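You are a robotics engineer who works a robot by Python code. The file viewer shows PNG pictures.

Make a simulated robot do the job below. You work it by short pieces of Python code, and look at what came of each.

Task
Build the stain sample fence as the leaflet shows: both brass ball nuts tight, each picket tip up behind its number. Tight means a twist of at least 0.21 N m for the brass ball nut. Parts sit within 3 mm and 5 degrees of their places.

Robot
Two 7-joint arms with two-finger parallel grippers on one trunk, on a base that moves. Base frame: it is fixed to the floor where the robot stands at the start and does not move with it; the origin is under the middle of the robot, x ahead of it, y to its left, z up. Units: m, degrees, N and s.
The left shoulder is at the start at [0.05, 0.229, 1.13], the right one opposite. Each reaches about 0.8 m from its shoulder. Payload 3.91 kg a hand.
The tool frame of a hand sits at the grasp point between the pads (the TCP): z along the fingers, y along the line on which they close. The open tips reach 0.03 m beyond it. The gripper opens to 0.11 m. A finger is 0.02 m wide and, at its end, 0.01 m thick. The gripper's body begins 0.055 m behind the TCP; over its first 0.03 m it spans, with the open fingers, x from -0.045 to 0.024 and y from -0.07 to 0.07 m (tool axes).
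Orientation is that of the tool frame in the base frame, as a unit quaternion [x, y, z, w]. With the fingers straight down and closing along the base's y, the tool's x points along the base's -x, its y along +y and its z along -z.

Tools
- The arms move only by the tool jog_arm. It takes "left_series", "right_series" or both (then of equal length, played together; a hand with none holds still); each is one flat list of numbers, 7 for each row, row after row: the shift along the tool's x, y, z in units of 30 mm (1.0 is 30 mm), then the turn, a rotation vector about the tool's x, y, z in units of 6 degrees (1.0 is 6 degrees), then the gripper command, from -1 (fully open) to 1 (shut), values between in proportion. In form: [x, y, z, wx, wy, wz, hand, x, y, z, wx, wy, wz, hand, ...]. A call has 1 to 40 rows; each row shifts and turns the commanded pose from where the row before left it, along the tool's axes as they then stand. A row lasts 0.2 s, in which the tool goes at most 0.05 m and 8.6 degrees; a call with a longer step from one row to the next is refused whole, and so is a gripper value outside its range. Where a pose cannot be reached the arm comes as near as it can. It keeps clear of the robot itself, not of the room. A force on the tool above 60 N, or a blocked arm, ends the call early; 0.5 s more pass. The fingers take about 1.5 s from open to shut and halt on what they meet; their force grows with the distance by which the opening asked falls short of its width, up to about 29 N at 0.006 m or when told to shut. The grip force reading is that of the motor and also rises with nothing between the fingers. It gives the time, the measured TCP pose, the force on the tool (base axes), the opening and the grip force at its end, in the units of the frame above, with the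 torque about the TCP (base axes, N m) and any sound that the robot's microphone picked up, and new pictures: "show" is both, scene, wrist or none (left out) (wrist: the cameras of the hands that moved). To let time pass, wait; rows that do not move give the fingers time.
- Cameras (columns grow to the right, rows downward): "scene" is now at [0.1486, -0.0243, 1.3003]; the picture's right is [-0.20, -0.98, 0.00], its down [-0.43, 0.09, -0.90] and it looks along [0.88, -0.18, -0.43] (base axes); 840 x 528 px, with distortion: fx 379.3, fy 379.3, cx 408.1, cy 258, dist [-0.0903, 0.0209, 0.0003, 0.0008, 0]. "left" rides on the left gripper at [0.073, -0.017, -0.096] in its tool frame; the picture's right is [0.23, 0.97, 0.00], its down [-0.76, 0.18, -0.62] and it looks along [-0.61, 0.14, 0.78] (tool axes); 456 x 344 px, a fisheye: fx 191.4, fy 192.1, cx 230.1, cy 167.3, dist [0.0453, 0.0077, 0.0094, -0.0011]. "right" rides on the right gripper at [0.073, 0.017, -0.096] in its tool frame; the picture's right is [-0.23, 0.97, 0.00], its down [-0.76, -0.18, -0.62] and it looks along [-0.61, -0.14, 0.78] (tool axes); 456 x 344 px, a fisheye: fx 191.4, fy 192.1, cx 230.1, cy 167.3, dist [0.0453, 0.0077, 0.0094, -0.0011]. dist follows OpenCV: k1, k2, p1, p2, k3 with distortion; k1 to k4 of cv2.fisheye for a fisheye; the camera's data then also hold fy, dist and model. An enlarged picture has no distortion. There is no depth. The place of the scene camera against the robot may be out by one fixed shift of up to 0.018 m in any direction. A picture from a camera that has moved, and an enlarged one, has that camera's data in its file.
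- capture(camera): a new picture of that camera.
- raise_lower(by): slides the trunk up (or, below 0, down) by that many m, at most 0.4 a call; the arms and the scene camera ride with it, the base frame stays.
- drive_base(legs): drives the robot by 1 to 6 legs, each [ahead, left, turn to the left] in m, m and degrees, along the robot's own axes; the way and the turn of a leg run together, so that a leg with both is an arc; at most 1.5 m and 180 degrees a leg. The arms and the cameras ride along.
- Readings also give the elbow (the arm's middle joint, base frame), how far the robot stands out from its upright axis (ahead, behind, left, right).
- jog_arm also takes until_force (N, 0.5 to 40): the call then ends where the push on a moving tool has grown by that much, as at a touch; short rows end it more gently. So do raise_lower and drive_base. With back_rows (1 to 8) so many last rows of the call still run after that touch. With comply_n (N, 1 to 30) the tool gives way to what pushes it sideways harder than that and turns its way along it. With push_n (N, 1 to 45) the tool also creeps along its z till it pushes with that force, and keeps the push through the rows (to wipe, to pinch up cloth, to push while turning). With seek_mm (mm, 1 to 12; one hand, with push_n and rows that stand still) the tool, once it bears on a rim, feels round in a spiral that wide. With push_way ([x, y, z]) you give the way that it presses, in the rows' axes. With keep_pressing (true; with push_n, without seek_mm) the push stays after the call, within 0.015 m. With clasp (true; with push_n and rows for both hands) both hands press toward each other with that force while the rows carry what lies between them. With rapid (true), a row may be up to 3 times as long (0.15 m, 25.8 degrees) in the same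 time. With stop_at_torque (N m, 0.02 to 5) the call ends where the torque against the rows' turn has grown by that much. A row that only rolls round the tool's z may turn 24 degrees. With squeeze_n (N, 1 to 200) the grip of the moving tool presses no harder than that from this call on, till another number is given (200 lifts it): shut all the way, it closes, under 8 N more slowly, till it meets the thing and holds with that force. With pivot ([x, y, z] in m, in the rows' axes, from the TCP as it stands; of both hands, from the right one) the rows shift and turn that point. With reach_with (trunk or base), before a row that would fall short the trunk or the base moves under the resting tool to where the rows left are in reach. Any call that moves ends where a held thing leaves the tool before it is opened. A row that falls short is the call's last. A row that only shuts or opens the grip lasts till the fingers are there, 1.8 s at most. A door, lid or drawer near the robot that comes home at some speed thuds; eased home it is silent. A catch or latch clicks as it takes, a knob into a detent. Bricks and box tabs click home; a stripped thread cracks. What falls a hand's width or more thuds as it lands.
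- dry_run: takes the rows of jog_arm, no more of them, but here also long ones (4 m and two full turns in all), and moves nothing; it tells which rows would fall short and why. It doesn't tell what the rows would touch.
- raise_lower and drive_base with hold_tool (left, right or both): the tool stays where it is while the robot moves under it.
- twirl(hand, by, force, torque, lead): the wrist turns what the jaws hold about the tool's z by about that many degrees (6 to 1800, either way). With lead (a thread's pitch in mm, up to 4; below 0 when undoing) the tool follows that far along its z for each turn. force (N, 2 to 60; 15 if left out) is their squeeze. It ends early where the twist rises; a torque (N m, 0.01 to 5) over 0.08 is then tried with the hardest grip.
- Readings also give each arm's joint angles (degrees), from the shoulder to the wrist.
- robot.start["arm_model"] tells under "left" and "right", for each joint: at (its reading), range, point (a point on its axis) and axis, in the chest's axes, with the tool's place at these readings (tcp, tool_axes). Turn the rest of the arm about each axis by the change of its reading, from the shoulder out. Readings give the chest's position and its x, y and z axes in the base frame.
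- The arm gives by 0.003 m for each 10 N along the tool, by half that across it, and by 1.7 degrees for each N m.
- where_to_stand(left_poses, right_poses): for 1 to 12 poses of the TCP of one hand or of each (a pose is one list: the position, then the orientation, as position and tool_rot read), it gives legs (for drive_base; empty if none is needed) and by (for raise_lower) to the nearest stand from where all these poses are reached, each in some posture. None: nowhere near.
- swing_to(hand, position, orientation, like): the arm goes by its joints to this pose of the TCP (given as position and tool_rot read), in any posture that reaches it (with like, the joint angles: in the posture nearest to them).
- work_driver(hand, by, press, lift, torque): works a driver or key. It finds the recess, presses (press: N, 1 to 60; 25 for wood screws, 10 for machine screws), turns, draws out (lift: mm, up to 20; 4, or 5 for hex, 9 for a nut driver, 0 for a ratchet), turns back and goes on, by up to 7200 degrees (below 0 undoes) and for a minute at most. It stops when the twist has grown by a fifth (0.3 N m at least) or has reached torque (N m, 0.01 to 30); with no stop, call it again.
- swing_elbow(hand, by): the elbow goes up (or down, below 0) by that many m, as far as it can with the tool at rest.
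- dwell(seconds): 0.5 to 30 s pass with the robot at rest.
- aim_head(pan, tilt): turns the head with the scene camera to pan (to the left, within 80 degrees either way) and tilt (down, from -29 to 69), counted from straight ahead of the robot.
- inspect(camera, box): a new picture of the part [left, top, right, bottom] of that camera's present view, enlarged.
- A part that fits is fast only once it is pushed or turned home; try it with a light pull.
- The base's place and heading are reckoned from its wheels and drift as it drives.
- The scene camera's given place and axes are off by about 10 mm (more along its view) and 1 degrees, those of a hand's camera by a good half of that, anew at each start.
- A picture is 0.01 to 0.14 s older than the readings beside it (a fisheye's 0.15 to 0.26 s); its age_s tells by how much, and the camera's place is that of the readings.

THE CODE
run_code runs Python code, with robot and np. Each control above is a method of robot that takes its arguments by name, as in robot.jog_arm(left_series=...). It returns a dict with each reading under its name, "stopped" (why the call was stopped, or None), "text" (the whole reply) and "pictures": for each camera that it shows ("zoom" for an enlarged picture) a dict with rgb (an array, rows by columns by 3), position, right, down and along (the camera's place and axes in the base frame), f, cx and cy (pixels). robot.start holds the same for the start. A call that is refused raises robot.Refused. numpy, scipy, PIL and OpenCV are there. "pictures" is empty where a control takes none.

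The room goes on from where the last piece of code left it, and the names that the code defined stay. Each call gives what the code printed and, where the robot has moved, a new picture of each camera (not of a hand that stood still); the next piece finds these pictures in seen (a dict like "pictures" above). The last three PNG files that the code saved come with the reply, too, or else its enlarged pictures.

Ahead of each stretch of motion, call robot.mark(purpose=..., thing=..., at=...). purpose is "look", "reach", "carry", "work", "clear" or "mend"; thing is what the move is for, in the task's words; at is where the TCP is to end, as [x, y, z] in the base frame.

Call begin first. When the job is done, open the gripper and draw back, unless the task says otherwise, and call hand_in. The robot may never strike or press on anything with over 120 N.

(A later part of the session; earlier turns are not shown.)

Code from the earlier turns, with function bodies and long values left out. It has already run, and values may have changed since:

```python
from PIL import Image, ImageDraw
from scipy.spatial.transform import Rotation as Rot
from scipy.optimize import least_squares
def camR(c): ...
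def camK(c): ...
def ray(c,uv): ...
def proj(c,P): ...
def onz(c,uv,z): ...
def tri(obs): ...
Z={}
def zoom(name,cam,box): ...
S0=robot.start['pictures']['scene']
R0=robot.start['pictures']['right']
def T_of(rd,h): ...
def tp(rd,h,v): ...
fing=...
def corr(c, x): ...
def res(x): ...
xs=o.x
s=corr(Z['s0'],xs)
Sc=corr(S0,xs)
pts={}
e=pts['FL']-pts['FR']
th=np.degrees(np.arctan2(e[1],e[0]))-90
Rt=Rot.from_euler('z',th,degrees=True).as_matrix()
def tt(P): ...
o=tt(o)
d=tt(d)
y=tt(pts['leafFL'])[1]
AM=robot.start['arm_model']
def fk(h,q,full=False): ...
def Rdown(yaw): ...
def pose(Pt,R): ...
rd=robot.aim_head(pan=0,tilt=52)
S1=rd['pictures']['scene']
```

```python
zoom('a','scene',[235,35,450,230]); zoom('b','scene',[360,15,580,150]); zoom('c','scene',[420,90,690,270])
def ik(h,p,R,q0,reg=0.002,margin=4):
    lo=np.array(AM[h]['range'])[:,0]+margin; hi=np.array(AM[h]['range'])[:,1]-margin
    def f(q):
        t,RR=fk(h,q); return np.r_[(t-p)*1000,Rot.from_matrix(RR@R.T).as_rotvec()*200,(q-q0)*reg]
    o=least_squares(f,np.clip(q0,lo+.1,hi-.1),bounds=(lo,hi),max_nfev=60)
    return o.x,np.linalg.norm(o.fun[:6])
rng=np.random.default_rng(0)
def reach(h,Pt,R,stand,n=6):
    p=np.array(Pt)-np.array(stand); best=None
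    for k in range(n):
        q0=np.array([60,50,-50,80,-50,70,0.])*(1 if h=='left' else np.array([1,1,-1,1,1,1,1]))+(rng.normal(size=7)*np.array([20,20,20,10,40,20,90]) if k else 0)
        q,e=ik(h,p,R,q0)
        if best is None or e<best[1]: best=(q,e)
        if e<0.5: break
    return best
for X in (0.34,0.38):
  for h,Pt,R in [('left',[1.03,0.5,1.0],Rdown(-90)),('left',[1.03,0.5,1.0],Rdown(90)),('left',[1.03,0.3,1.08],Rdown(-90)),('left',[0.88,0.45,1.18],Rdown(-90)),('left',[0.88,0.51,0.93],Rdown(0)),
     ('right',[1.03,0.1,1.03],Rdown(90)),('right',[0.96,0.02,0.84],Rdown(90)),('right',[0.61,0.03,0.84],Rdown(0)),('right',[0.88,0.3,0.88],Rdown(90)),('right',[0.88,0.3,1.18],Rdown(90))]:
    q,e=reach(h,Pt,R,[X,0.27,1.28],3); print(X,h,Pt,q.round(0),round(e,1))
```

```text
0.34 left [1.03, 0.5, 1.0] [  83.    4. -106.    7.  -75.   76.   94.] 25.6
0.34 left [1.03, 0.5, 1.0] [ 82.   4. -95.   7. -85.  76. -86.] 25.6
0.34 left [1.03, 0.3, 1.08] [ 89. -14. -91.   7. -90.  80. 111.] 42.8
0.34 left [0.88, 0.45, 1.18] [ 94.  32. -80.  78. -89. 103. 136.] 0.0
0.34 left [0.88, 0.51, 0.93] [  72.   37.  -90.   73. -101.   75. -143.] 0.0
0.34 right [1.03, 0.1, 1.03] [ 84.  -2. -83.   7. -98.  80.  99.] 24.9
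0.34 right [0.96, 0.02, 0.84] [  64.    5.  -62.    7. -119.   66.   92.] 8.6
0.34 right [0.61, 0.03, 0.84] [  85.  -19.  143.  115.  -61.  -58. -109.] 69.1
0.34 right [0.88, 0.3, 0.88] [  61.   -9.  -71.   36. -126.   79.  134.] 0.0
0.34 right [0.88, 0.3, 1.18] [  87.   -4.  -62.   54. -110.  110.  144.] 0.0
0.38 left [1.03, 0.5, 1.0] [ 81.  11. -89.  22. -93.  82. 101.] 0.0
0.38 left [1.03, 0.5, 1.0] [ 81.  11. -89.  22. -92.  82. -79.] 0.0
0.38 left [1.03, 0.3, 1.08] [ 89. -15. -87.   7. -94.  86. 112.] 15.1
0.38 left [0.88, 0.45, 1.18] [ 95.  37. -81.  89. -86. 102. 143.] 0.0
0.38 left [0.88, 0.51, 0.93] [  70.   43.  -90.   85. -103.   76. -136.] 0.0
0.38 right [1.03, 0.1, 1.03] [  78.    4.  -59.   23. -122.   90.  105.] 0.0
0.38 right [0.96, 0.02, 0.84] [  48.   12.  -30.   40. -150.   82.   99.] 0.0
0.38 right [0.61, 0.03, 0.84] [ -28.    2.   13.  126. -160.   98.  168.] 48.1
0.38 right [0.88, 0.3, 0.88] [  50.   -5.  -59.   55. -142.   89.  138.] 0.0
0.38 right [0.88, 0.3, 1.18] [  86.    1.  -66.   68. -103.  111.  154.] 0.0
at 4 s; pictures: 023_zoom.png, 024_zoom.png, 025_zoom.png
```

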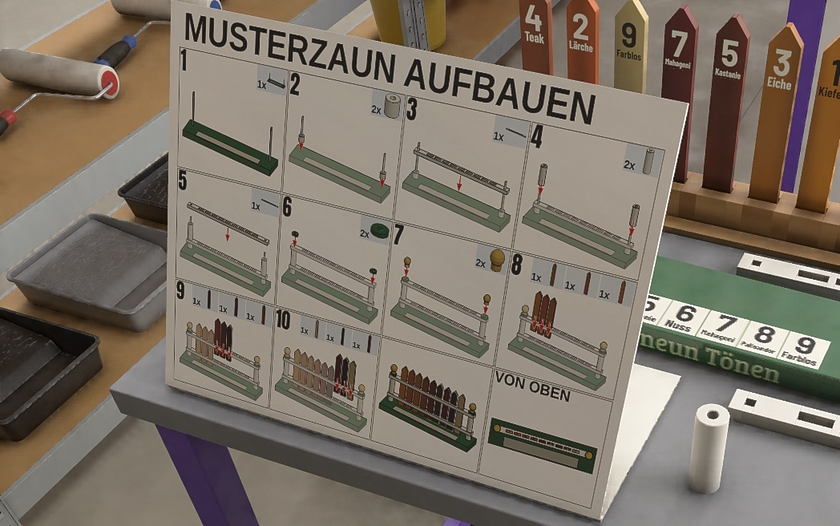

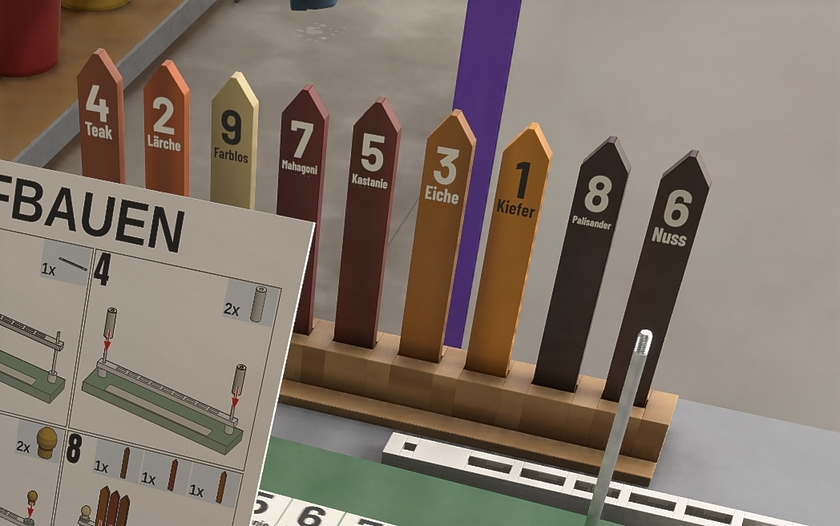

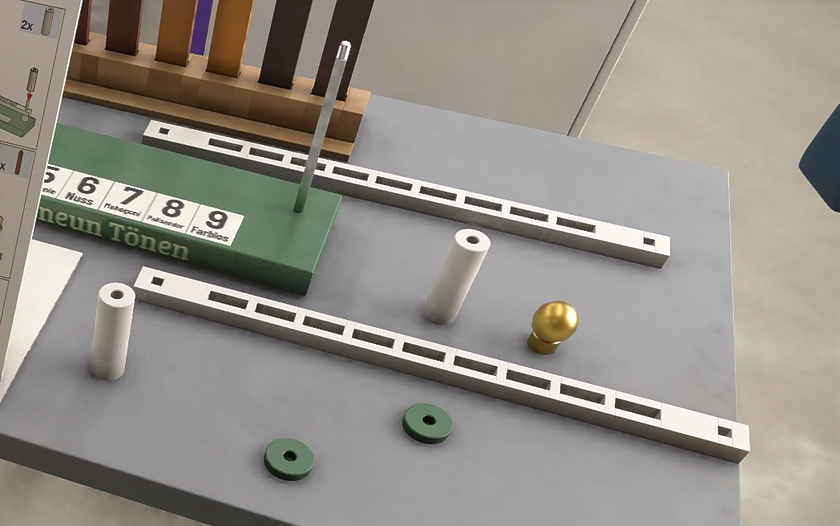

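```python
goal=Rt@np.array([0.38,0.27,0]); print(goal)
robot.mark(purpose="reach", thing="fence parts on the table", at=list(map(float,Rt@np.array([0.834,0.308,1.313]))))
mid=Rt@np.array([0.20,0.25,0]); a=np.radians(th)
V=np.array([[np.sin(a),-(1-np.cos(a))],[1-np.cos(a),np.sin(a)]])/a
leg=np.linalg.solve(V,mid[:2]); print(mid,leg)
rd=robot.drive_base(legs=[[float(leg[0]),float(leg[1]),float(th)]]); print(rd['text'])
S2=rd['pictures']['scene']
print(tt(list(rd['robot x, y, heading'][:2])+[0]))
```

```text
[0.4544 0.1042 0.    ]
[0.2804 0.1545 0.    ] [0.2465 0.2075]
time: 6.3
left_position: [0.7145, 0.0192, 1.3144]
left_tool_rot: [0.195, 0.981, 0.001, 0.0]
left_wrist_force: [-0.8, -0.4, 0.6]
left_moment: [-0.01, 0.0, -0.01]
left_width: 0.1102
left_finger_force: 0.1
left_joint angles: [112.7, 15.1, -80.7, 77.7, -70.8, 108.8, -112.5]
left_elbow: [0.6943, 0.302, 1.4035]
right_position: [0.4829, -0.206, 1.2714]
right_tool_rot: [0.194, 0.981, 0.001, 0.002]
right_wrist_force: [-0.3, 0.0, -0.1]
right_moment: [0.0, -0.01, -0.03]
right_width: 0.1099
right_finger_force: 0.2
right_joint angles: [-12.7, 127.9, 36.4, 121.8, -48.8, 85.5, -133.3]
right_elbow: [0.2057, -0.3164, 1.4745]
trunk travel left (down, up): [-0.5, 0.003]
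robot x, y, heading: [0.2796, 0.156, -22.1]
stands out: [0.499, 0.295, 0.356, 0.541]
chest position: [0.2789, 0.1573, 1.2805]
chest axes: [[0.9254, -0.379, 0.0008], [0.379, 0.9254, 0.0005], [-0.0009, -0.0002, 1.0]]
head pan, tilt: [0.0, 51.9]
[0.1987 0.2511 0.    ]
at 6 s; pictures: scene, right, left
```

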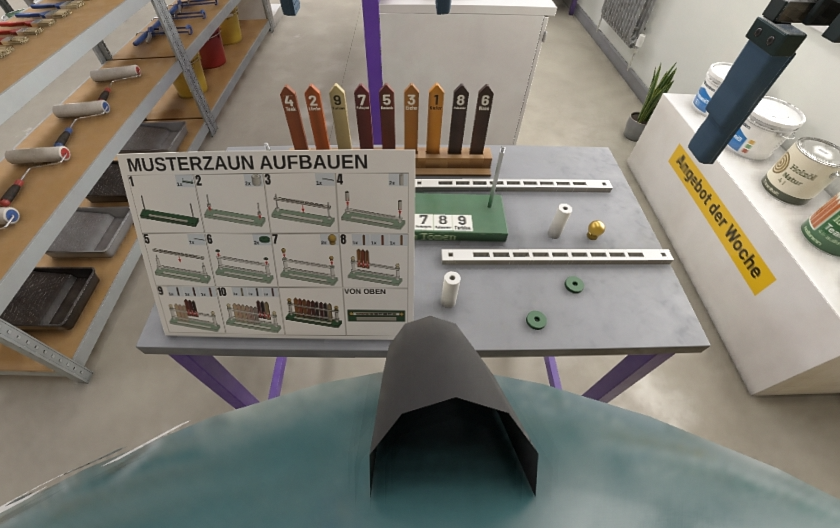

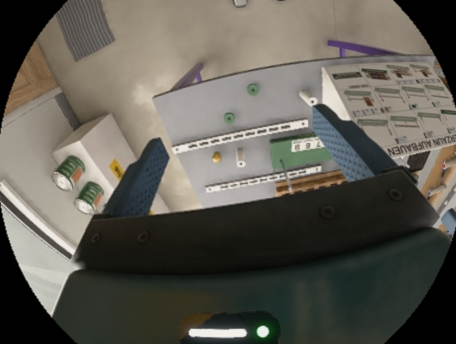

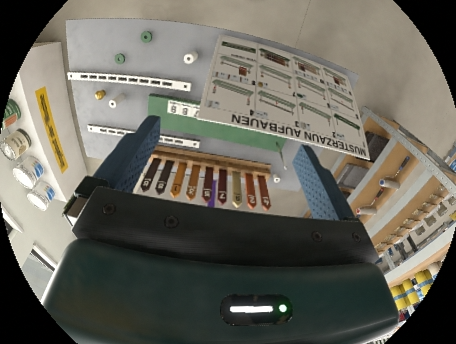

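```python
RD2=rd
zoom('l2a','left',[190,100,330,220]); zoom('l2b','left',[60,10,220,170]); zoom('s2a','scene',[400,120,700,350])
```

```text
at 6 s; pictures: 028_zoom.png, 029_zoom.png, 030_zoom.png
```

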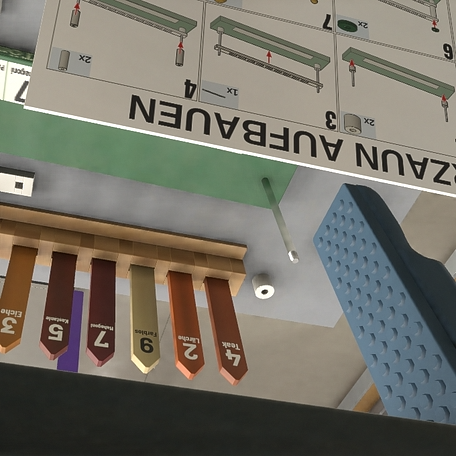

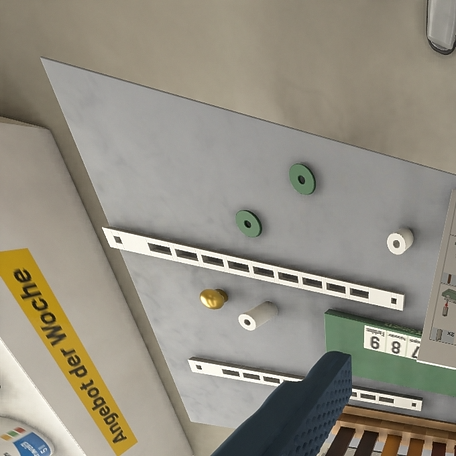

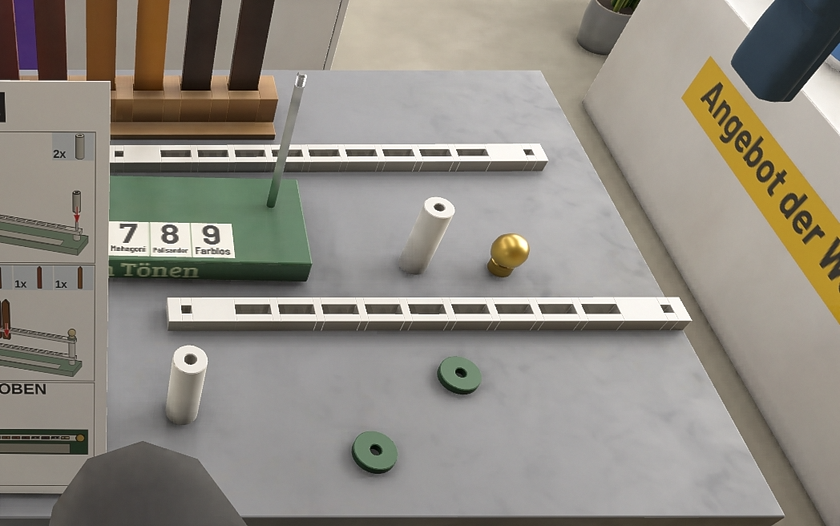

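```python
rd=robot.drive_base(legs=[[0.18,0.015,-0.3]]); print(rd['text'])
RD3=rd
print(tt(list(rd['robot x, y, heading'][:2])+[0]))
```

```text
time: 8.1
left_position: [0.8891, -0.0398, 1.3123]
left_tool_rot: [0.197, 0.98, 0.0, -0.001]
left_wrist_force: [0.4, -0.6, 0.0]
left_moment: [-0.03, 0.02, 0.03]
left_width: 0.1102
left_finger_force: 0.0
left_joint angles: [112.8, 15.1, -80.8, 77.7, -70.8, 108.8, -112.5]
left_elbow: [0.8692, 0.2415, 1.4001]
right_position: [0.6557, -0.2624, 1.2712]
right_tool_rot: [0.197, 0.98, 0.0, 0.0]
right_wrist_force: [-0.3, -0.6, -1.4]
right_moment: [0.0, 0.01, 0.01]
right_width: 0.1099
right_finger_force: 0.1
right_joint angles: [-12.7, 127.9, 36.4, 121.8, -48.8, 85.5, -133.3]
right_elbow: [0.374, -0.3717, 1.4686]
trunk travel left (down, up): [-0.5, 0.003]
robot x, y, heading: [0.4524, 0.1039, -22.6]
stands out: [0.5, 0.295, 0.356, 0.54]
chest position: [0.4539, 0.1021, 1.2796]
chest axes: [[0.9227, -0.3856, -0.0005], [0.3856, 0.9227, -0.0001], [0.0005, -0.0001, 1.0]]
head pan, tilt: [0.0, 51.9]
[0.3783 0.269  0.    ]
at 8 s; pictures: scene, right, left
```

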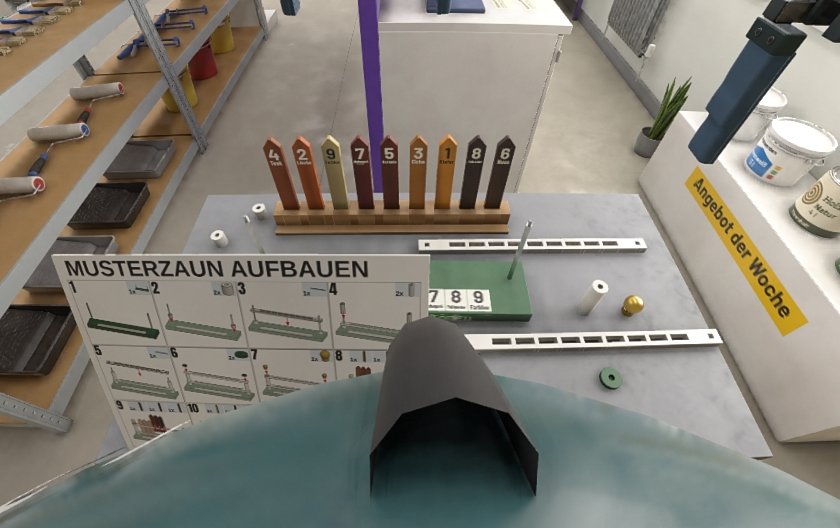

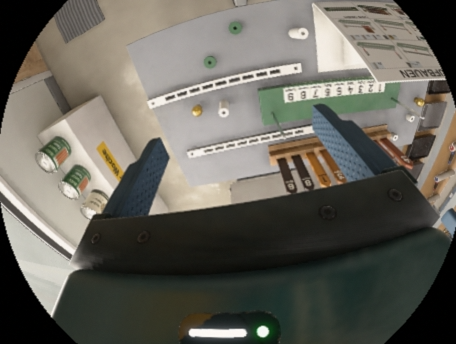

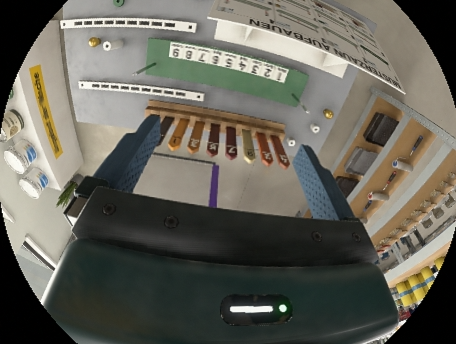

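```python
def zoom(name,cam,box):
    r=robot.inspect(camera=cam,box=[int(round(b)) for b in box]); c=r['pictures']['zoom']; c['cam']=cam; Z[name]=c; return c
def sheet(names,fn,scale=1,cols=2,marks=None):
    ims=[]
    for n in names:
        im=Image.fromarray(Z[n]['rgb']); im=im.resize((int(im.width*scale),int(im.height*scale)),Image.LANCZOS); d=ImageDraw.Draw(im); d.text((3,3),n,fill=(255,0,0))
        if marks and n in marks:
            for u,v in marks[n]:
                u=(u+.5)*scale-.5; v=(v+.5)*scale-.5
                d.line([u-7,v,u-2,v],fill=(255,0,0)); d.line([u+2,v,u+7,v],fill=(255,0,0)); d.line([u,v-7,u,v-2],fill=(255,0,0)); d.line([u,v+2,u,v+7],fill=(255,0,0))
        ims.append(im)
    w=max(i.width for i in ims); h=max(i.height for i in ims); rows=(len(ims)+cols-1)//cols
    o=Image.new('RGB',(w*min(cols,len(ims)),h*rows))
    for k,i in enumerate(ims): o.paste(i,((k%cols)*w,(k//cols)*h))
    o.save(fn)
zoom('s3a','scene',[190,125,370,260]); zoom('s3b','scene',[400,200,660,330]); zoom('s3c','scene',[470,270,730,400])
```

```text
at 8 s; pictures: 033_zoom.png, 034_zoom.png, 035_zoom.png
```

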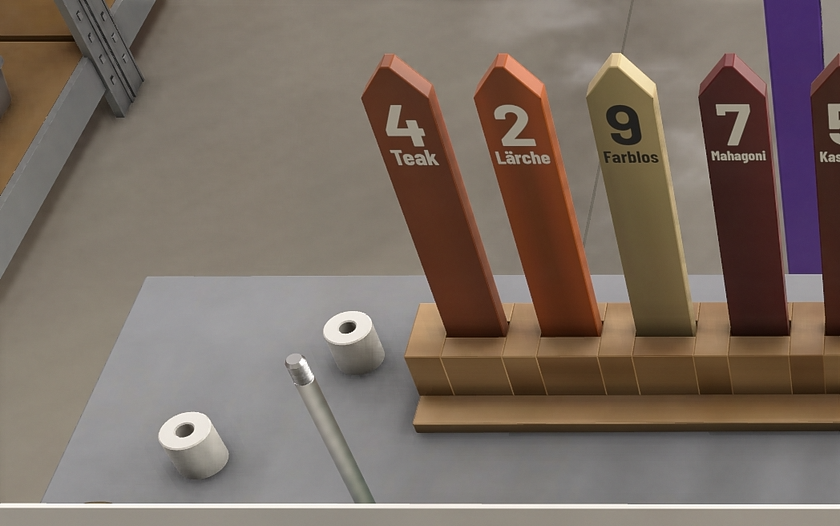

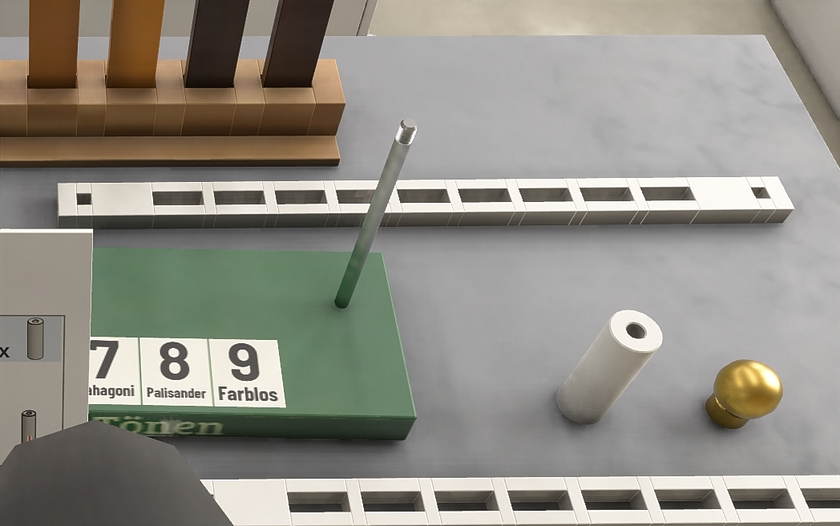

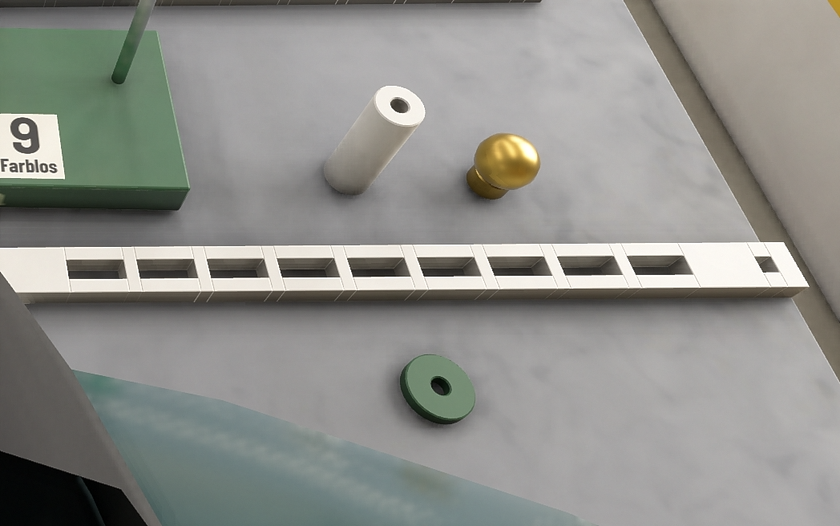

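```python
zoom('l3a','left',[265,75,345,155]); zoom('l3b','left',[125,15,215,110]); zoom('l3c','left',[55,0,135,100])
```

```text
at 8 s; pictures: 036_zoom.png, 037_zoom.png, 038_zoom.png
```

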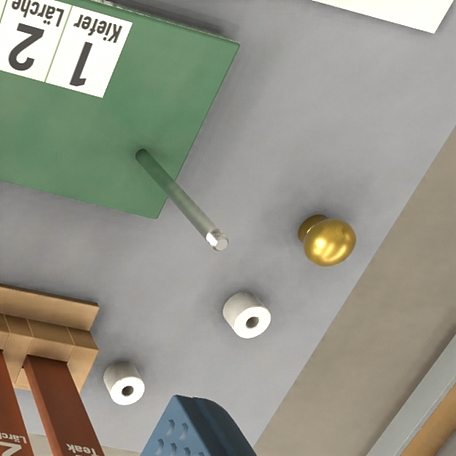

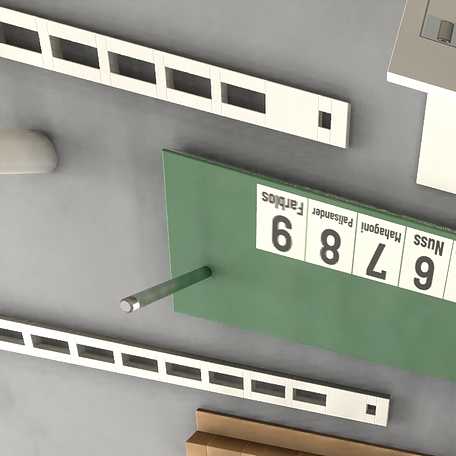

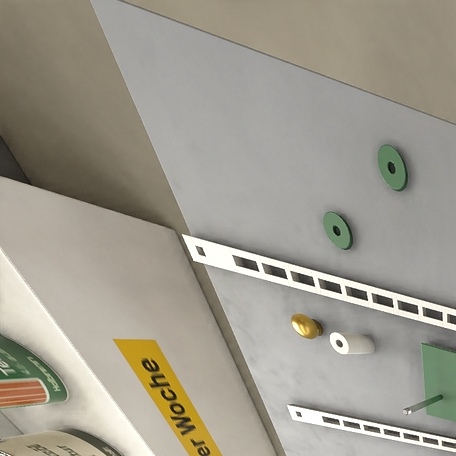

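```python
zoom('r3a','right',[140,50,240,165]); zoom('r3b','right',[220,15,320,140]); zoom('r3c','right',[365,75,435,150])
```

```text
at 8 s; pictures: 039_zoom.png, 040_zoom.png, 041_zoom.png
```

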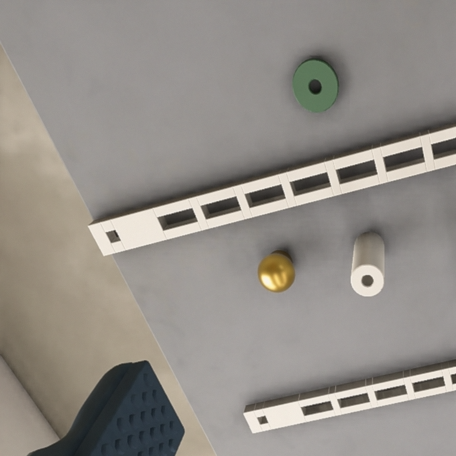

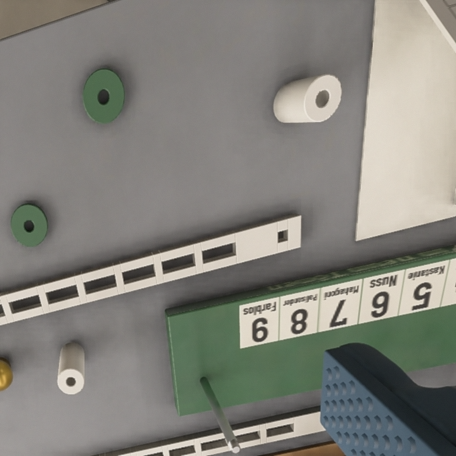

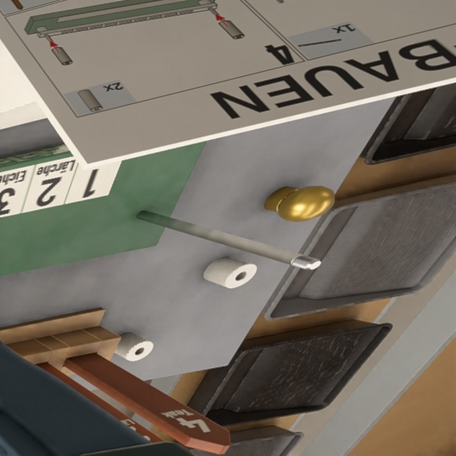

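```python
zoom('lfA','left',[120,105,180,165]); zoom('lfB','left',[280,135,340,195]); zoom('rfA','right',[125,128,185,188]); zoom('rfB','right',[300,95,360,155])
sheet(['lfA','lfB','rfA','rfB'],'fing.png')
for h in ['left','right']:
    for n,sg in ((h[0]+'fA',-1),(h[0]+'fB',1)):
        print(n,[proj(Z[n],tp(RD3,h,[x,sg*0.055,0.03])) for x in (0.01,-0.01)],Z[n]['f'])
```

```text
lfA [array([298.3073, 117.6656]), array([300.8033, 268.1331])] 1166.1
lfB [array([116.797 ,  93.9421]), array([ 48.7142, 220.9229])] 1219.1
rfA [array([282.1857, 146.0595]), array([353.6226, 276.241 ])] 1233.7
rfB [array([ 14.6761, 202.6576]), array([ 12.8654, 338.2804])] 1035.8
at 8 s; pictures: fing.png
```

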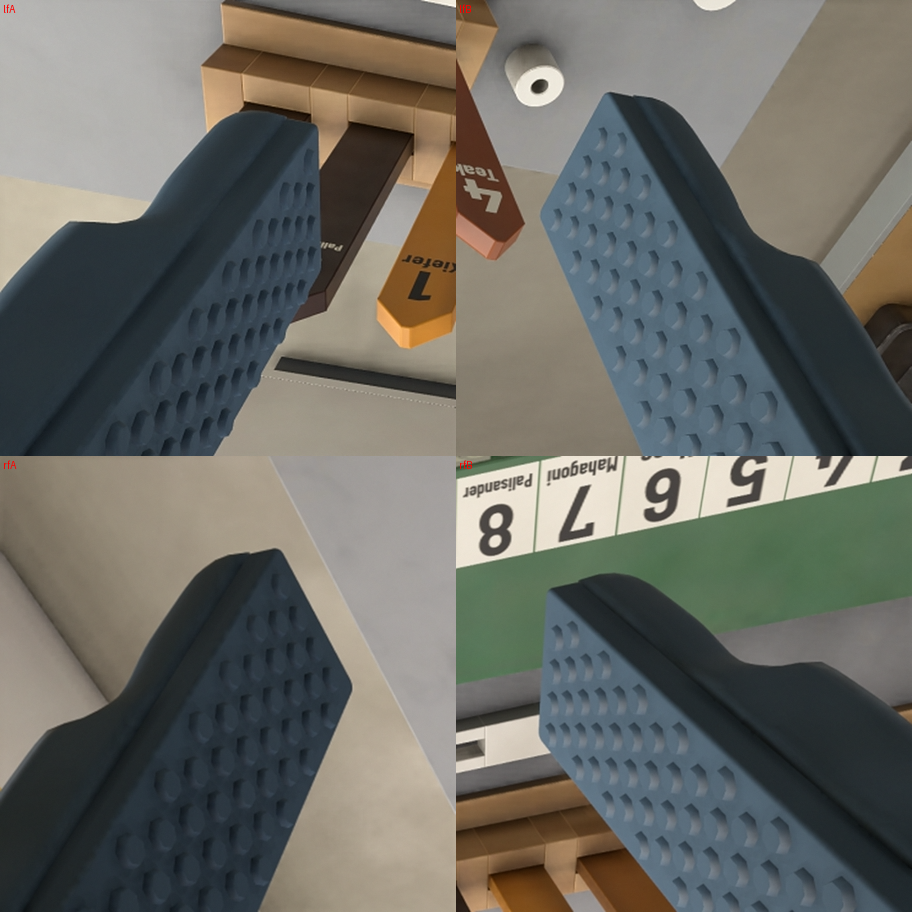

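```python
for n in Z:
    if 'cam' not in Z[n]: Z[n]['cam']={'l':'left','r':'right'}.get(n[0],'scene')
OBS={}
def add(n,**k): OBS.setdefault(n,{}).update(k)
add('s3a',shA=(347,326.5),shB=(184.5,429.5),pL=(294.5,358.5))
add('l3a',shA=(127,390.5),shB=(252,321.5),pL=(221,243.5),nutL=(329,241),bFL=(239,44),bBL=(158,218),pLb=(141,154))
add('r3c',shA=(139.5,351),shB=(240,275.5),pL=(314,265),nutL=(306,203),bBL=(157,245),pLb=(141,216))
add('s3b',pR=(409,124.5),pRb=(342,303),loB=(636.5,330.5),nutR=(749,389),bBR=(382.5,253),bFR=(416,417),l9B=(277,340.5),l9F=(285.5,407.5),r2L=(84,199),r2R=(761,192))
add('s3c',r1R=(767,264),wB=(441,385.5),loB=(400,105.5),nutR=(507.5,161))
add('l3b',pR=(126,305.5),pRb=(208,271),bFR=(163,149),bBR=(174,311),l9F=(257,184),l9B=(256.5,248),r1L=(324.5,120),r2L=(371,409.5))
add('l3c',wA=(391.5,168),wB=(336.5,231),r1R=(200.5,251),nutR=(304,325.5),loB=(339,343.5),r2R=(299,414),pR=(406,411.5))
add('r3a',wB=(315,87),r1R=(113,235.5),nutR=(276,272),loB=(367.5,280.5),r2R=(263,420))
add('r3b',wA=(104,97),wB=(29,226),r1L=(282.5,235.5),loB=(71,381.5),pR=(236,449),bFR=(167,314.5),bBR=(178,415),l9F=(239.5,305),l9B=(241,347.5))
KNOWN=[(n,uv,P) for n,uv,P in fing]
for n,h,sg,a,b in [('lfA','left',-1,(317,124),(321,272)),('lfB','left',1,(152,91),(84,216)),('rfA','right',-1,(278,92),(353,233)),('rfB','right',1,(92,132),(83,282))]:
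    KNOWN.append((n,a,tp(RD3,h,[0.01,sg*0.055,0.03]))); KNOWN.append((n,b,tp(RD3,h,[-0.01,sg*0.055,0.03])))
CAL={'scene':np.r_[xs,0,0,0],'left':np.zeros(6),'right':np.zeros(6)}
def cc(c,cal=None):
    if isinstance(c,str): c=Z[c]
    cal=cal or CAL; x=cal[c['cam']]; d=corr(c,x[:6])
    if c['cam']=='scene': d['position']=d['position']+x[6:9]
    return d
PT={}
def BA(verbose=True):
    names=sorted({p for n in OBS for p in OBS[n]}); names=[p for p in names if sum(p in OBS[n] for n in OBS)>=2]
    P0=np.array([tri([(cc(n),OBS[n][p]) for n in OBS if p in OBS[n]])[0] for p in names])
    def unpack(v): return {'scene':v[:9],'left':v[9:15],'right':v[15:21]},v[21:].reshape(-1,3)
    lab=[]
    def f(v):
        cal,P=unpack(v); out=[]; lab.clear()
        for n in OBS:
            c=cc(n,cal); ps=[p for p in OBS[n] if p in names]
            if not ps: continue
            uv=np.atleast_2d(proj(c,P[[names.index(p) for p in ps]])); out.append(((uv-np.array([OBS[n][p] for p in ps]))/1.0).ravel()); lab.extend([(n,p) for p in ps])
        for n,uv,Pk in KNOWN:
            out.append((proj(cc(n,cal),Pk)-uv)/3.0); lab.append((n,'known'))
        out+= [cal['scene'][:3]/0.008,cal['scene'][3:6]/0.015,cal['scene'][6:]/0.01]+[cal[h][:3]/0.006 for h in('left','right')]+[cal[h][3:]/0.01 for h in('left','right')]
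        return np.concatenate(out)
    o=least_squares(f,np.r_[CAL['scene'],CAL['left'],CAL['right'],P0.ravel()],x_scale=0.001,loss='soft_l1')
    cal,P=unpack(o.x); CAL.update(cal); r=f(o.x)
    for p,v in zip(names,P): PT[p]=tt(v)
    if verbose:
        for k in CAL: print(k,CAL[k][:3]*1000,np.degrees(CAL[k][3:6]),CAL[k][6:]*1000)
        e=r[:2*len(lab)].reshape(-1,2); print('rms',np.sqrt((e**2).mean())); print([(l,v.round(1)) for l,v in zip(lab,e) if np.linalg.norm(v)>1.8])
        for p in names: print(p,PT[p])
BA()
```

```text
scene [-5.8411 -2.487  -6.982 ] [-0.6734  0.3907 -0.0485] [  0.4217   0.1974 -15.697 ]
left [-2.2622 -1.2273  2.0628] [-0.3408 -0.4969  0.7348] []
right [-4.1391  4.6335 12.0735] [-0.0514  0.0003  0.189 ] []
rms 0.4869255368332787
[(('r3b', 'bFR'), array([1.2, 1.4])), (('f3', 'known'), array([2.7, 1.1]))]
bBL [0.9237 0.537  0.8455]
bBR [0.9132 0.0593 0.8428]
bFR [0.8041 0.0629 0.8446]
l9B [0.8517 0.1298 0.8458]
l9F [0.8102 0.1308 0.8454]
loB [ 0.8272 -0.0407  0.8924]
nutL [0.914  0.6589 0.8448]
nutR [ 0.821  -0.1194  0.8443]
pL [0.8874 0.5085 0.9922]
pLb [0.8872 0.5074 0.8474]
pR [0.8769 0.0905 0.9912]
pRb [0.8768 0.0898 0.8449]
r1L [0.7629 0.1757 0.8309]
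r1R [ 0.7638 -0.2435  0.8327]
r2L [0.9644 0.2305 0.8308]
r2R [ 0.9674 -0.1885  0.8329]
shA [1.0552 0.5743 0.8426]
shB [0.9815 0.6396 0.8424]
wA [0.6298 0.0373 0.8262]
wB [ 0.7016 -0.049   0.8254]
at 8 s; pictures: none, as the robot has not moved
```

```python
zoom('s3d','scene',[345,125,530,245]); zoom('l3d','left',[135,95,225,185]); zoom('l3e','left',[205,100,300,185]); zoom('l3f','left',[320,0,410,110]); zoom('r3d','right',[262,130,352,200])
sheet(['s3d'],'a.png'); sheet(['l3d','l3e','l3f','r3d'],'b.png')
```

```text
at 8 s; pictures: a.png, b.png
```

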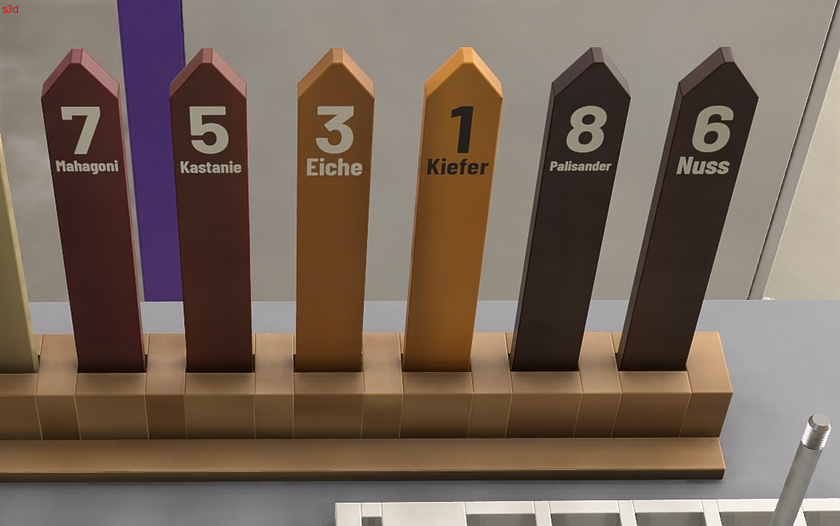

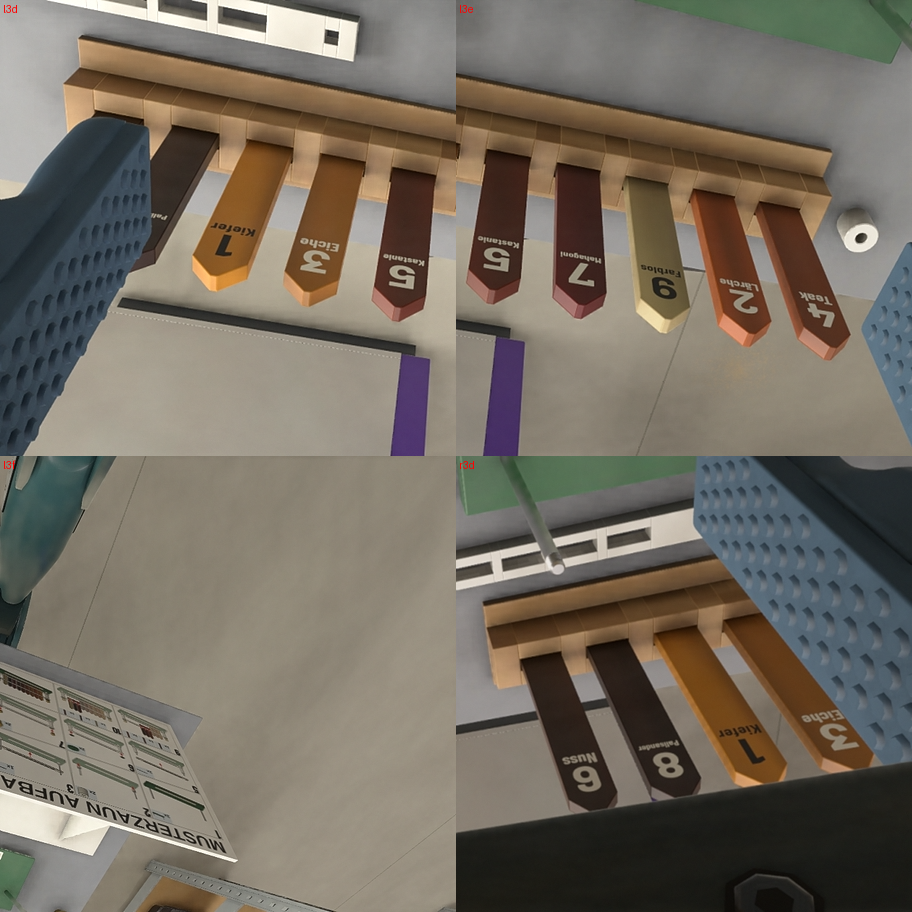

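```python
add('s3d',k7=(79.5,55),k5=(207,55),k3=(336,54),k1=(465,54),k8=(595,54),k6=(723,54),rkFR=(732,393),rkBR=(719,332))
add('s3a',k4=(387,60),k2=(501,60),k9=(617,59.5),k7=(730.5,59.5),rkFL=(405,357),rkBL=(420,303))
add('l3d',k1=(211,283.5),k3=(306,298.5),k5=(397,313.5),rkFR=(64,82.5))
add('l3e',k5=(35.5,296.5),k7=(122.5,311),k9=(206.5,325.5),k2=(291,339),k4=(373,352.5),rkFL=(375,196.5))
add('r3d',rkFR=(491,648-456) if False else (491-456,648-456),rkBR=(498-456,689-456))
S3=RD3['pictures']['scene']; S3['cam']='scene'; Z['S3']=S3
for k in('left','right'): Z[k[0].upper()+'3']=RD3['pictures'][k]; RD3['pictures'][k]['cam']=k
BA()
print('leaf TL',[tt(v) if i==0 else v for i,v in enumerate(tri([(cc('S3'),(51.5,255)),(cc('l3f'),(238,861-456))]))])
print('leaf TR',[tt(v) if i==0 else v for i,v in enumerate(tri([(cc('s3b'),(92.5,229.5)),(cc('l3b'),(387,80))]))])
zoom('w1','left',[200,0,330,30]); zoom('w2','right',[130,0,330,30]); sheet(['w1','w2'],'a.png')
```

```text
Traceback (most recent call last):
  File "code21", line 8, in <module>
    for k in('left','right'): Z[k[0].upper()+'3']=RD3['pictures'][k]; RD3['pictures'][k]['cam']=k
                                                  ~~~~~~~~~~~~~~~^^^
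KeyError: 'left'
at 8 s; pictures: none, as the robot has not moved
```

```python
BA()
print('leaf TL',[tt(v) if i==0 else v for i,v in enumerate(tri([(cc('S3'),(51.5,255)),(cc('l3f'),(238,861-456))]))])
print('leaf TR',[tt(v) if i==0 else v for i,v in enumerate(tri([(cc('s3b'),(92.5,229.5)),(cc('l3b'),(387,80))]))])
zoom('w1','left',[200,0,330,30]); zoom('w2','right',[130,0,330,30]); sheet(['w1','w2'],'a.png')
```

```text
scene [-5.8714 -2.3722 -6.5883] [-0.6561  0.4236 -0.0445] [  0.1385   0.4567 -15.5091]
left [-2.1775 -1.1903  2.0423] [-0.327  -0.5223  0.7302] []
right [-4.086   4.6954 12.115 ] [-0.0242 -0.0203  0.1927] []
rms 0.5147454557570912
[(('r3b', 'bFR'), array([1.1, 1.5])), (('l3d', 'k1'), array([ 2.5, -0. ])), (('f3', 'known'), array([2.8, 1. ]))]
bBL [0.9236 0.5368 0.8454]
bBR [0.9131 0.0591 0.8429]
bFR [0.804  0.0627 0.8446]
k1 [1.042  0.2    1.0198]
k2 [1.0407 0.4483 1.0195]
k3 [1.041  0.2498 1.0205]
k4 [1.0398 0.4978 1.02  ]
k5 [1.0413 0.2995 1.0197]
k7 [1.0413 0.3483 1.0196]
k9 [1.0416 0.398  1.0192]
l9B [0.8516 0.1296 0.8459]
l9F [0.8101 0.1306 0.8454]
loB [ 0.8269 -0.0407  0.8926]
nutL [0.914  0.6587 0.8447]
nutR [ 0.8207 -0.1195  0.8446]
pL [0.8874 0.5083 0.992 ]
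pLb [0.8871 0.5072 0.8473]
pR [0.8768 0.0904 0.9912]
pRb [0.8767 0.0895 0.8449]
r1L [0.7627 0.1755 0.831 ]
r1R [ 0.7634 -0.2435  0.8331]
r2L [0.9643 0.2303 0.8308]
r2R [ 0.9669 -0.1885  0.8333]
rkBR [1.0609 0.0642 0.8558]
rkFL [1.0213 0.5325 0.8539]
rkFR [1.0224 0.0641 0.8538]
shA [1.0551 0.574  0.8426]
shB [0.9814 0.6392 0.8424]
wA [0.6296 0.0372 0.8264]
wB [ 0.7014 -0.049   0.8256]
leaf TL [array([0.7467, 0.6659, 1.0811]), [0.0006, 0.0006]]
leaf TR [array([0.7457, 0.2474, 1.0806]), [0.0001, 0.0001]]
at 8 s; pictures: a.png
```

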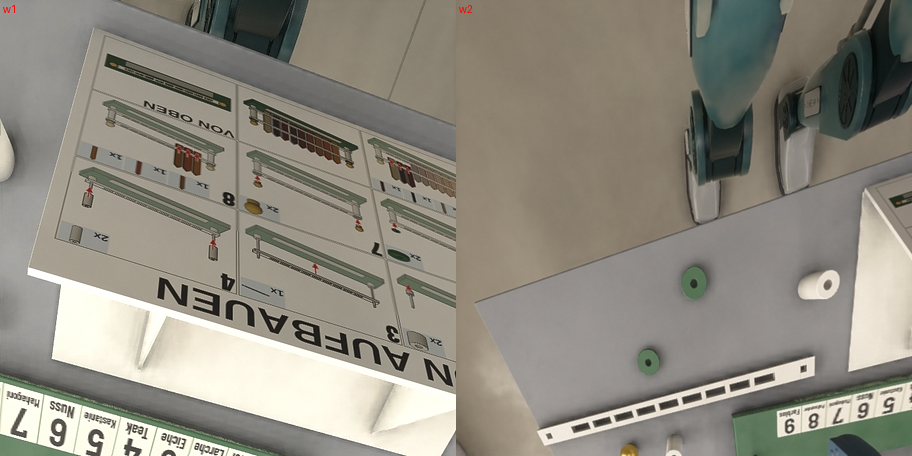

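```python
for uv in [(270,123),(265,183),(385,135),(350,0),(440,80)]:
    print(uv,tt(onz(cc('w2'),uv,0.82)),tt(onz(cc('w2'),uv,0.78)),tt(onz(cc('w2'),uv,0.5)))
print('edge',tt(onz(cc('w2'),(20,299),0.82)),tt(onz(cc('w2'),(400,165),0.82)))
def RT(psi,a=0,b=0):
    return (Rot.from_euler('z',psi,degrees=True)*Rot.from_euler('y',-a,degrees=True)*Rot.from_euler('x',b,degrees=True)).as_matrix()@np.diag([1.,-1,-1])
def PR(rd,h):
    p,R=T_of(rd,h); return Rt.T@p,Rt.T@R
def chest(rd): return Rt.T@np.array(rd['chest position']),Rt.T@np.array(rd['chest axes'])
print(chest(RD3),PR(RD3,'left'))
def rows_to(p0,R0,poses,grips):
    out=[]; p,R=np.array(p0),np.array(R0)
    for (p1,R1),g in zip(poses,grips):
        out+=list(R.T@(np.array(p1)-p)/0.03)+list(Rot.from_matrix(R.T@R1).as_rotvec(degrees=True)/6)+[g]; p,R=np.array(p1),R1
    return [float(v) for v in out]
p0,R0_=PR(RD3,'left')
ps=[([0.83,0.40,1.28],RT(-130,0)),([0.86,0.5,1.2],RT(-70,10)),([0.92,0.62,1.05],RT(-20,25)),([0.975,0.64,0.85],RT(-20,25))]
r=robot.dry_run(left_series=rows_to(p0,R0_,ps,[-1]*4)); print(r)
```

```text
(270, 123) [0.51   0.0985 0.82  ] [0.5001 0.1044 0.78  ] [0.4307 0.1458 0.5   ]
(265, 183) [0.5505 0.0865 0.82  ] [0.5436 0.0915 0.78  ] [0.4953 0.1267 0.5   ]
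(385, 135) [0.5469 0.2185 0.82  ] [0.5398 0.2334 0.78  ] [0.4896 0.3371 0.5   ]
(350, 0) [0.4582 0.1812 0.82  ] [0.4445 0.1932 0.78  ] [0.3483 0.2776 0.5   ]
(440, 80) [0.5238 0.2703 0.82  ] [0.5149 0.289  0.78  ] [0.4528 0.4195 0.5   ]
edge [ 0.5756 -0.2546  0.82  ] [0.5728 0.2366 0.82  ]
(array([0.3803, 0.2679, 1.2796]), array([[ 0.7051, -0.7092, -0.0004],
       [ 0.7092,  0.7051, -0.0003],
       [ 0.0005, -0.0001,  1.    ]])) (array([0.8367, 0.3032, 1.3123]), array([[-1.    ,  0.0043, -0.002 ],
       [ 0.0043,  1.    , -0.0004],
       [ 0.002 , -0.0004, -1.    ]]))
{'stopped': None, 'text': 'every row is in reach', 'every row is in reach': '', 'pictures': {}}
at 8 s; pictures: scene
```

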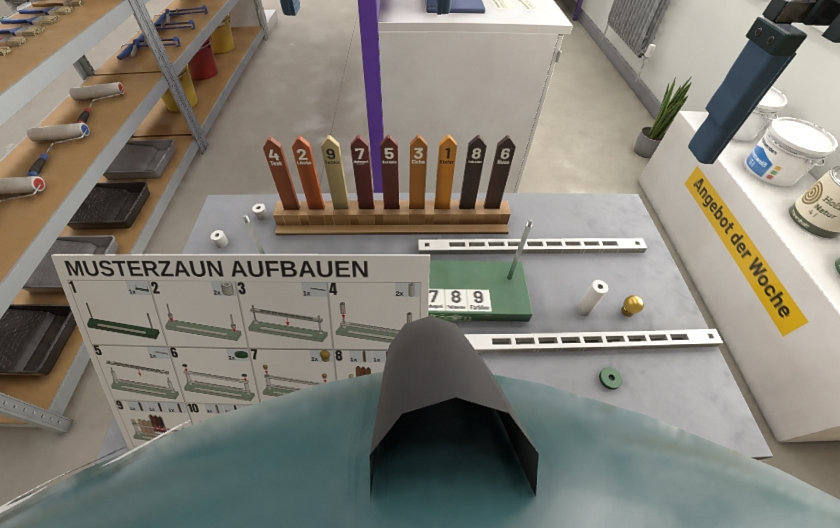

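```python
def chest(rd): return Rt.T@np.array(rd['chest position']),Rt.T@np.array(rd['chest axes']).T
LEAF=np.array([[0.595+(0.746-0.595)*s,y,0.82+(1.081-0.82)*s] for s in np.linspace(0,1,16) for y in np.linspace(0.247,0.666,30)])
def segd(a,b,P):
    d=b-a; t=np.clip((P-a)@d/(d@d),0,1); return np.linalg.norm(P-a-t[:,None]*d,axis=1).min()
def armpts(h,q,C,CR=np.eye(3)):
    tcp,RR,P,A=fk(h,q,True); return CR@tcp+C,CR@RR,P@CR.T+C
def clear(h,q,C,CR=np.eye(3)):
    tcp,RR,P=armpts(h,q,C,CR)
    return min(segd(P[1],P[3],LEAF)-0.05,segd(P[3],P[5],LEAF)-0.045,segd(P[5],tcp-0.08*RR[:,2],LEAF)-0.045)
def ik_sw(h,p,R,C,sw):
    # elbow swivel sw: 0 = outward, +90 = up
    S=np.array([0.05,0.229*(1 if h=='left' else -1),0]); pc=np.array(p)-C; W=pc-0.19*R[:,2]; d=W-S; L=np.linalg.norm(d); u=d/L
    if L>0.611: return None
    up=np.array([0,0,1.])-u[2]*u; up/=np.linalg.norm(up); out=np.cross(up,u)*(1 if h=='left' else -1)
    a=(0.3107**2-0.3006**2+L*L)/(2*L); E=S+a*u+np.sqrt(max(0.3107**2-a*a,0))*(np.cos(np.radians(sw))*out+np.sin(np.radians(sw))*up)
    best=None
    for j7 in (0,120,-120):
        def f(q):
            t,RR,P,A=fk(h,q,True); return np.r_[(t-pc)*1000,Rot.from_matrix(RR@R.T).as_rotvec()*200,(P[3]-E)*20]
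        o=least_squares(f,np.array([70,30,-90-sw,70,-80,80,j7*1.]),max_nfev=25); q=(o.x+180)%360-180
        rg=np.array(AM[h]['range']); m=np.minimum(q-rg[:,0],rg[:,1]-q).min()
        if np.linalg.norm(o.fun[:6])<1 and (best is None or m>best[1]): best=(q,m)
        if best is not None and best[1]>0: break
    return best
def report(name,h,g,R,C,gz=0.018):
    p=np.array(g)-gz*R[:,2]; s=''
    S=C+np.array([0.05,0.229*(1 if h=='left' else -1),0]); s+='L=%.3f '%np.linalg.norm(p-0.19*R[:,2]-S)
    for sw in(-20,0,20,40):
        b=ik_sw(h,p,R,C,sw)
        s+=' | %d: '%sw+('--' if b is None else 'm%d c%d j7=%d'%(b[1],1000*clear(h,b[0],C),b[0][6]))
    print(name,h,s)
C=np.array([0.425,0.31,1.28])
for nm,h,g,R in [('shB0','left',[0.981,0.639,0.835],RT(-20,0)),('shB25','left',[0.981,0.639,0.835],RT(-60,30)),('pL0','left',[0.887,0.508,0.92],RT(0,0)),('pL30','left',[0.887,0.508,0.887],RT(-90,30)),('pL50','left',[0.887,0.508,0.86],RT(-90,50)),
 ('shA','left',[1.055,0.574,0.835],RT(-30,35)),('shA50','left',[1.055,0.574,0.835],RT(-40,50)),('pR35','left',[0.877,0.09,0.887],RT(-70,35)),('pR50','left',[0.877,0.09,0.86],RT(-70,50)),('pRtop','left',[0.877,0.09,1.02],RT(-70,35)),
 ('rail','right',[0.882,0.3,0.875],RT(90,0)),('railL','left',[0.882,0.3,0.875],RT(-90,0)),('r1','right',[0.763,-0.034,0.828],RT(90,0)),('r2','right',[0.966,0.02,0.828],RT(90,0)),
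 ('loA','right',[0.67,0.185,0.875],RT(45,25)),('pLr','right',[0.887,0.508,0.94],RT(70,25)),('pLr0','right',[0.887,0.508,0.98],RT(45,0)),('wA','right',[0.63,0.037,0.824],RT(0,0)),
 ('k5L','left',[1.041,0.30,0.995],RT(-90,0)),('k3R','right',[1.041,0.25,0.995],RT(90,0)),('k1up','right',[0.885,0.44,1.16],RT(90,0)),('k9up','left',[0.88,0.16,1.16],RT(-90,0))]:
    report(nm,h,g,R,C)
```

```text
shB0 left L=0.568  | -20: m38 c-13 j7=-6 | 0: m47 c16 j7=-2 | 20: m38 c44 j7=-2 | 40: m15 c69 j7=-5
shB25 left L=0.559  | -20: m53 c22 j7=-66 | 0: m53 c33 j7=-68 | 20: m44 c45 j7=-74 | 40: m18 c54 j7=-86
pL0 left L=0.440  | -20: m24 c5 j7=49 | 0: m38 c51 j7=54 | 20: m29 c83 j7=57 | 40: m7 c96 j7=56
pL30 left L=0.469  | -20: m45 c-24 j7=-65 | 0: m56 c5 j7=-65 | 20: m33 c33 j7=-71 | 40: m7 c57 j7=-86
pL50 left L=0.518  | -20: m49 c-2 j7=-91 | 0: m59 c7 j7=-97 | 20: m41 c12 j7=-108 | 40: m21 c19 j7=-119
shA left L=0.558  | -20: m53 c-29 j7=-20 | 0: m53 c-8 j7=-17 | 20: m39 c17 j7=-19 | 40: m16 c42 j7=-37
shA50 left L=0.571  | -20: m47 c-15 j7=-64 | 0: m47 c-7 j7=-73 | 20: m46 c0 j7=-90 | 40: m12 c19 j7=57
pR35 left L=0.542  | -20: m15 c-15 j7=4 | 0: m13 c13 j7=12 | 20: m9 c26 j7=17 | 40: m3 c30 j7=17
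pR50 left L=0.541  | -20: m20 c-35 j7=5 | 0: m18 c-19 j7=26 | 20: m5 c-1 j7=71 | 40: m5 c4 j7=145
pRtop left L=0.502  | -20: m18 c46 j7=11 | 0: m18 c95 j7=17 | 20: m15 c95 j7=20 | 40: m9 c95 j7=17
rail right L=0.502  | -20: m31 c51 j7=-25 | 0: m34 c63 j7=-20 | 20: m28 c72 j7=-18 | 40: m11 c78 j7=-20
railL left L=0.511  | -20: m31 c-4 j7=-24 | 0: m30 c44 j7=-19 | 20: m26 c69 j7=-18 | 40: m12 c77 j7=-20
r1 right L=0.395  | -20: m32 c238 j7=-60 | 0: m36 c238 j7=-50 | 20: m36 c238 j7=-41 | 40: m1 c238 j7=-33
r2 right L=0.552  | -20: m38 c239 j7=-68 | 0: m47 c246 j7=-64 | 20: m36 c248 j7=-63 | 40: m14 c246 j7=-66
loA right L=0.257  | -20: m-1 c52 j7=40 | 0: m-4 c52 j7=60 | 20: m-9 c52 j7=82 | 40: m-8 c52 j7=-74
pLr right L=0.536  | -20: m14 c32 j7=3 | 0: m14 c62 j7=7 | 20: m10 c72 j7=8 | 40: m5 c72 j7=4
pLr0 right L=0.600  | -20: m-8 c82 j7=14 | 0: m-8 c96 j7=15 | 20: m-9 c96 j7=15 | 40: m-12 c96 j7=12
wA right L=0.296  | -20: m14 c166 j7=45 | 0: m14 c166 j7=60 | 20: m14 c166 j7=77 | 40: m-1 c166 j7=95
k5L left L=0.619  | -20: -- | 0: -- | 20: -- | 40: --
k3R right L=0.596  | -20: m22 c149 j7=-57 | 0: m22 c165 j7=-56 | 20: m21 c177 j7=-57 | 40: m16 c185 j7=-59
k1up right L=0.552  | -20: m7 c163 j7=-19 | 0: m10 c180 j7=-18 | 20: m10 c180 j7=-21 | 40: m7 c180 j7=-26
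k9up left L=0.562  | -20: m4 c152 j7=-19 | 0: m6 c188 j7=-19 | 20: m6 c193 j7=-21 | 40: m4 c193 j7=-25
at 8 s; pictures: none, as the robot has not moved
```

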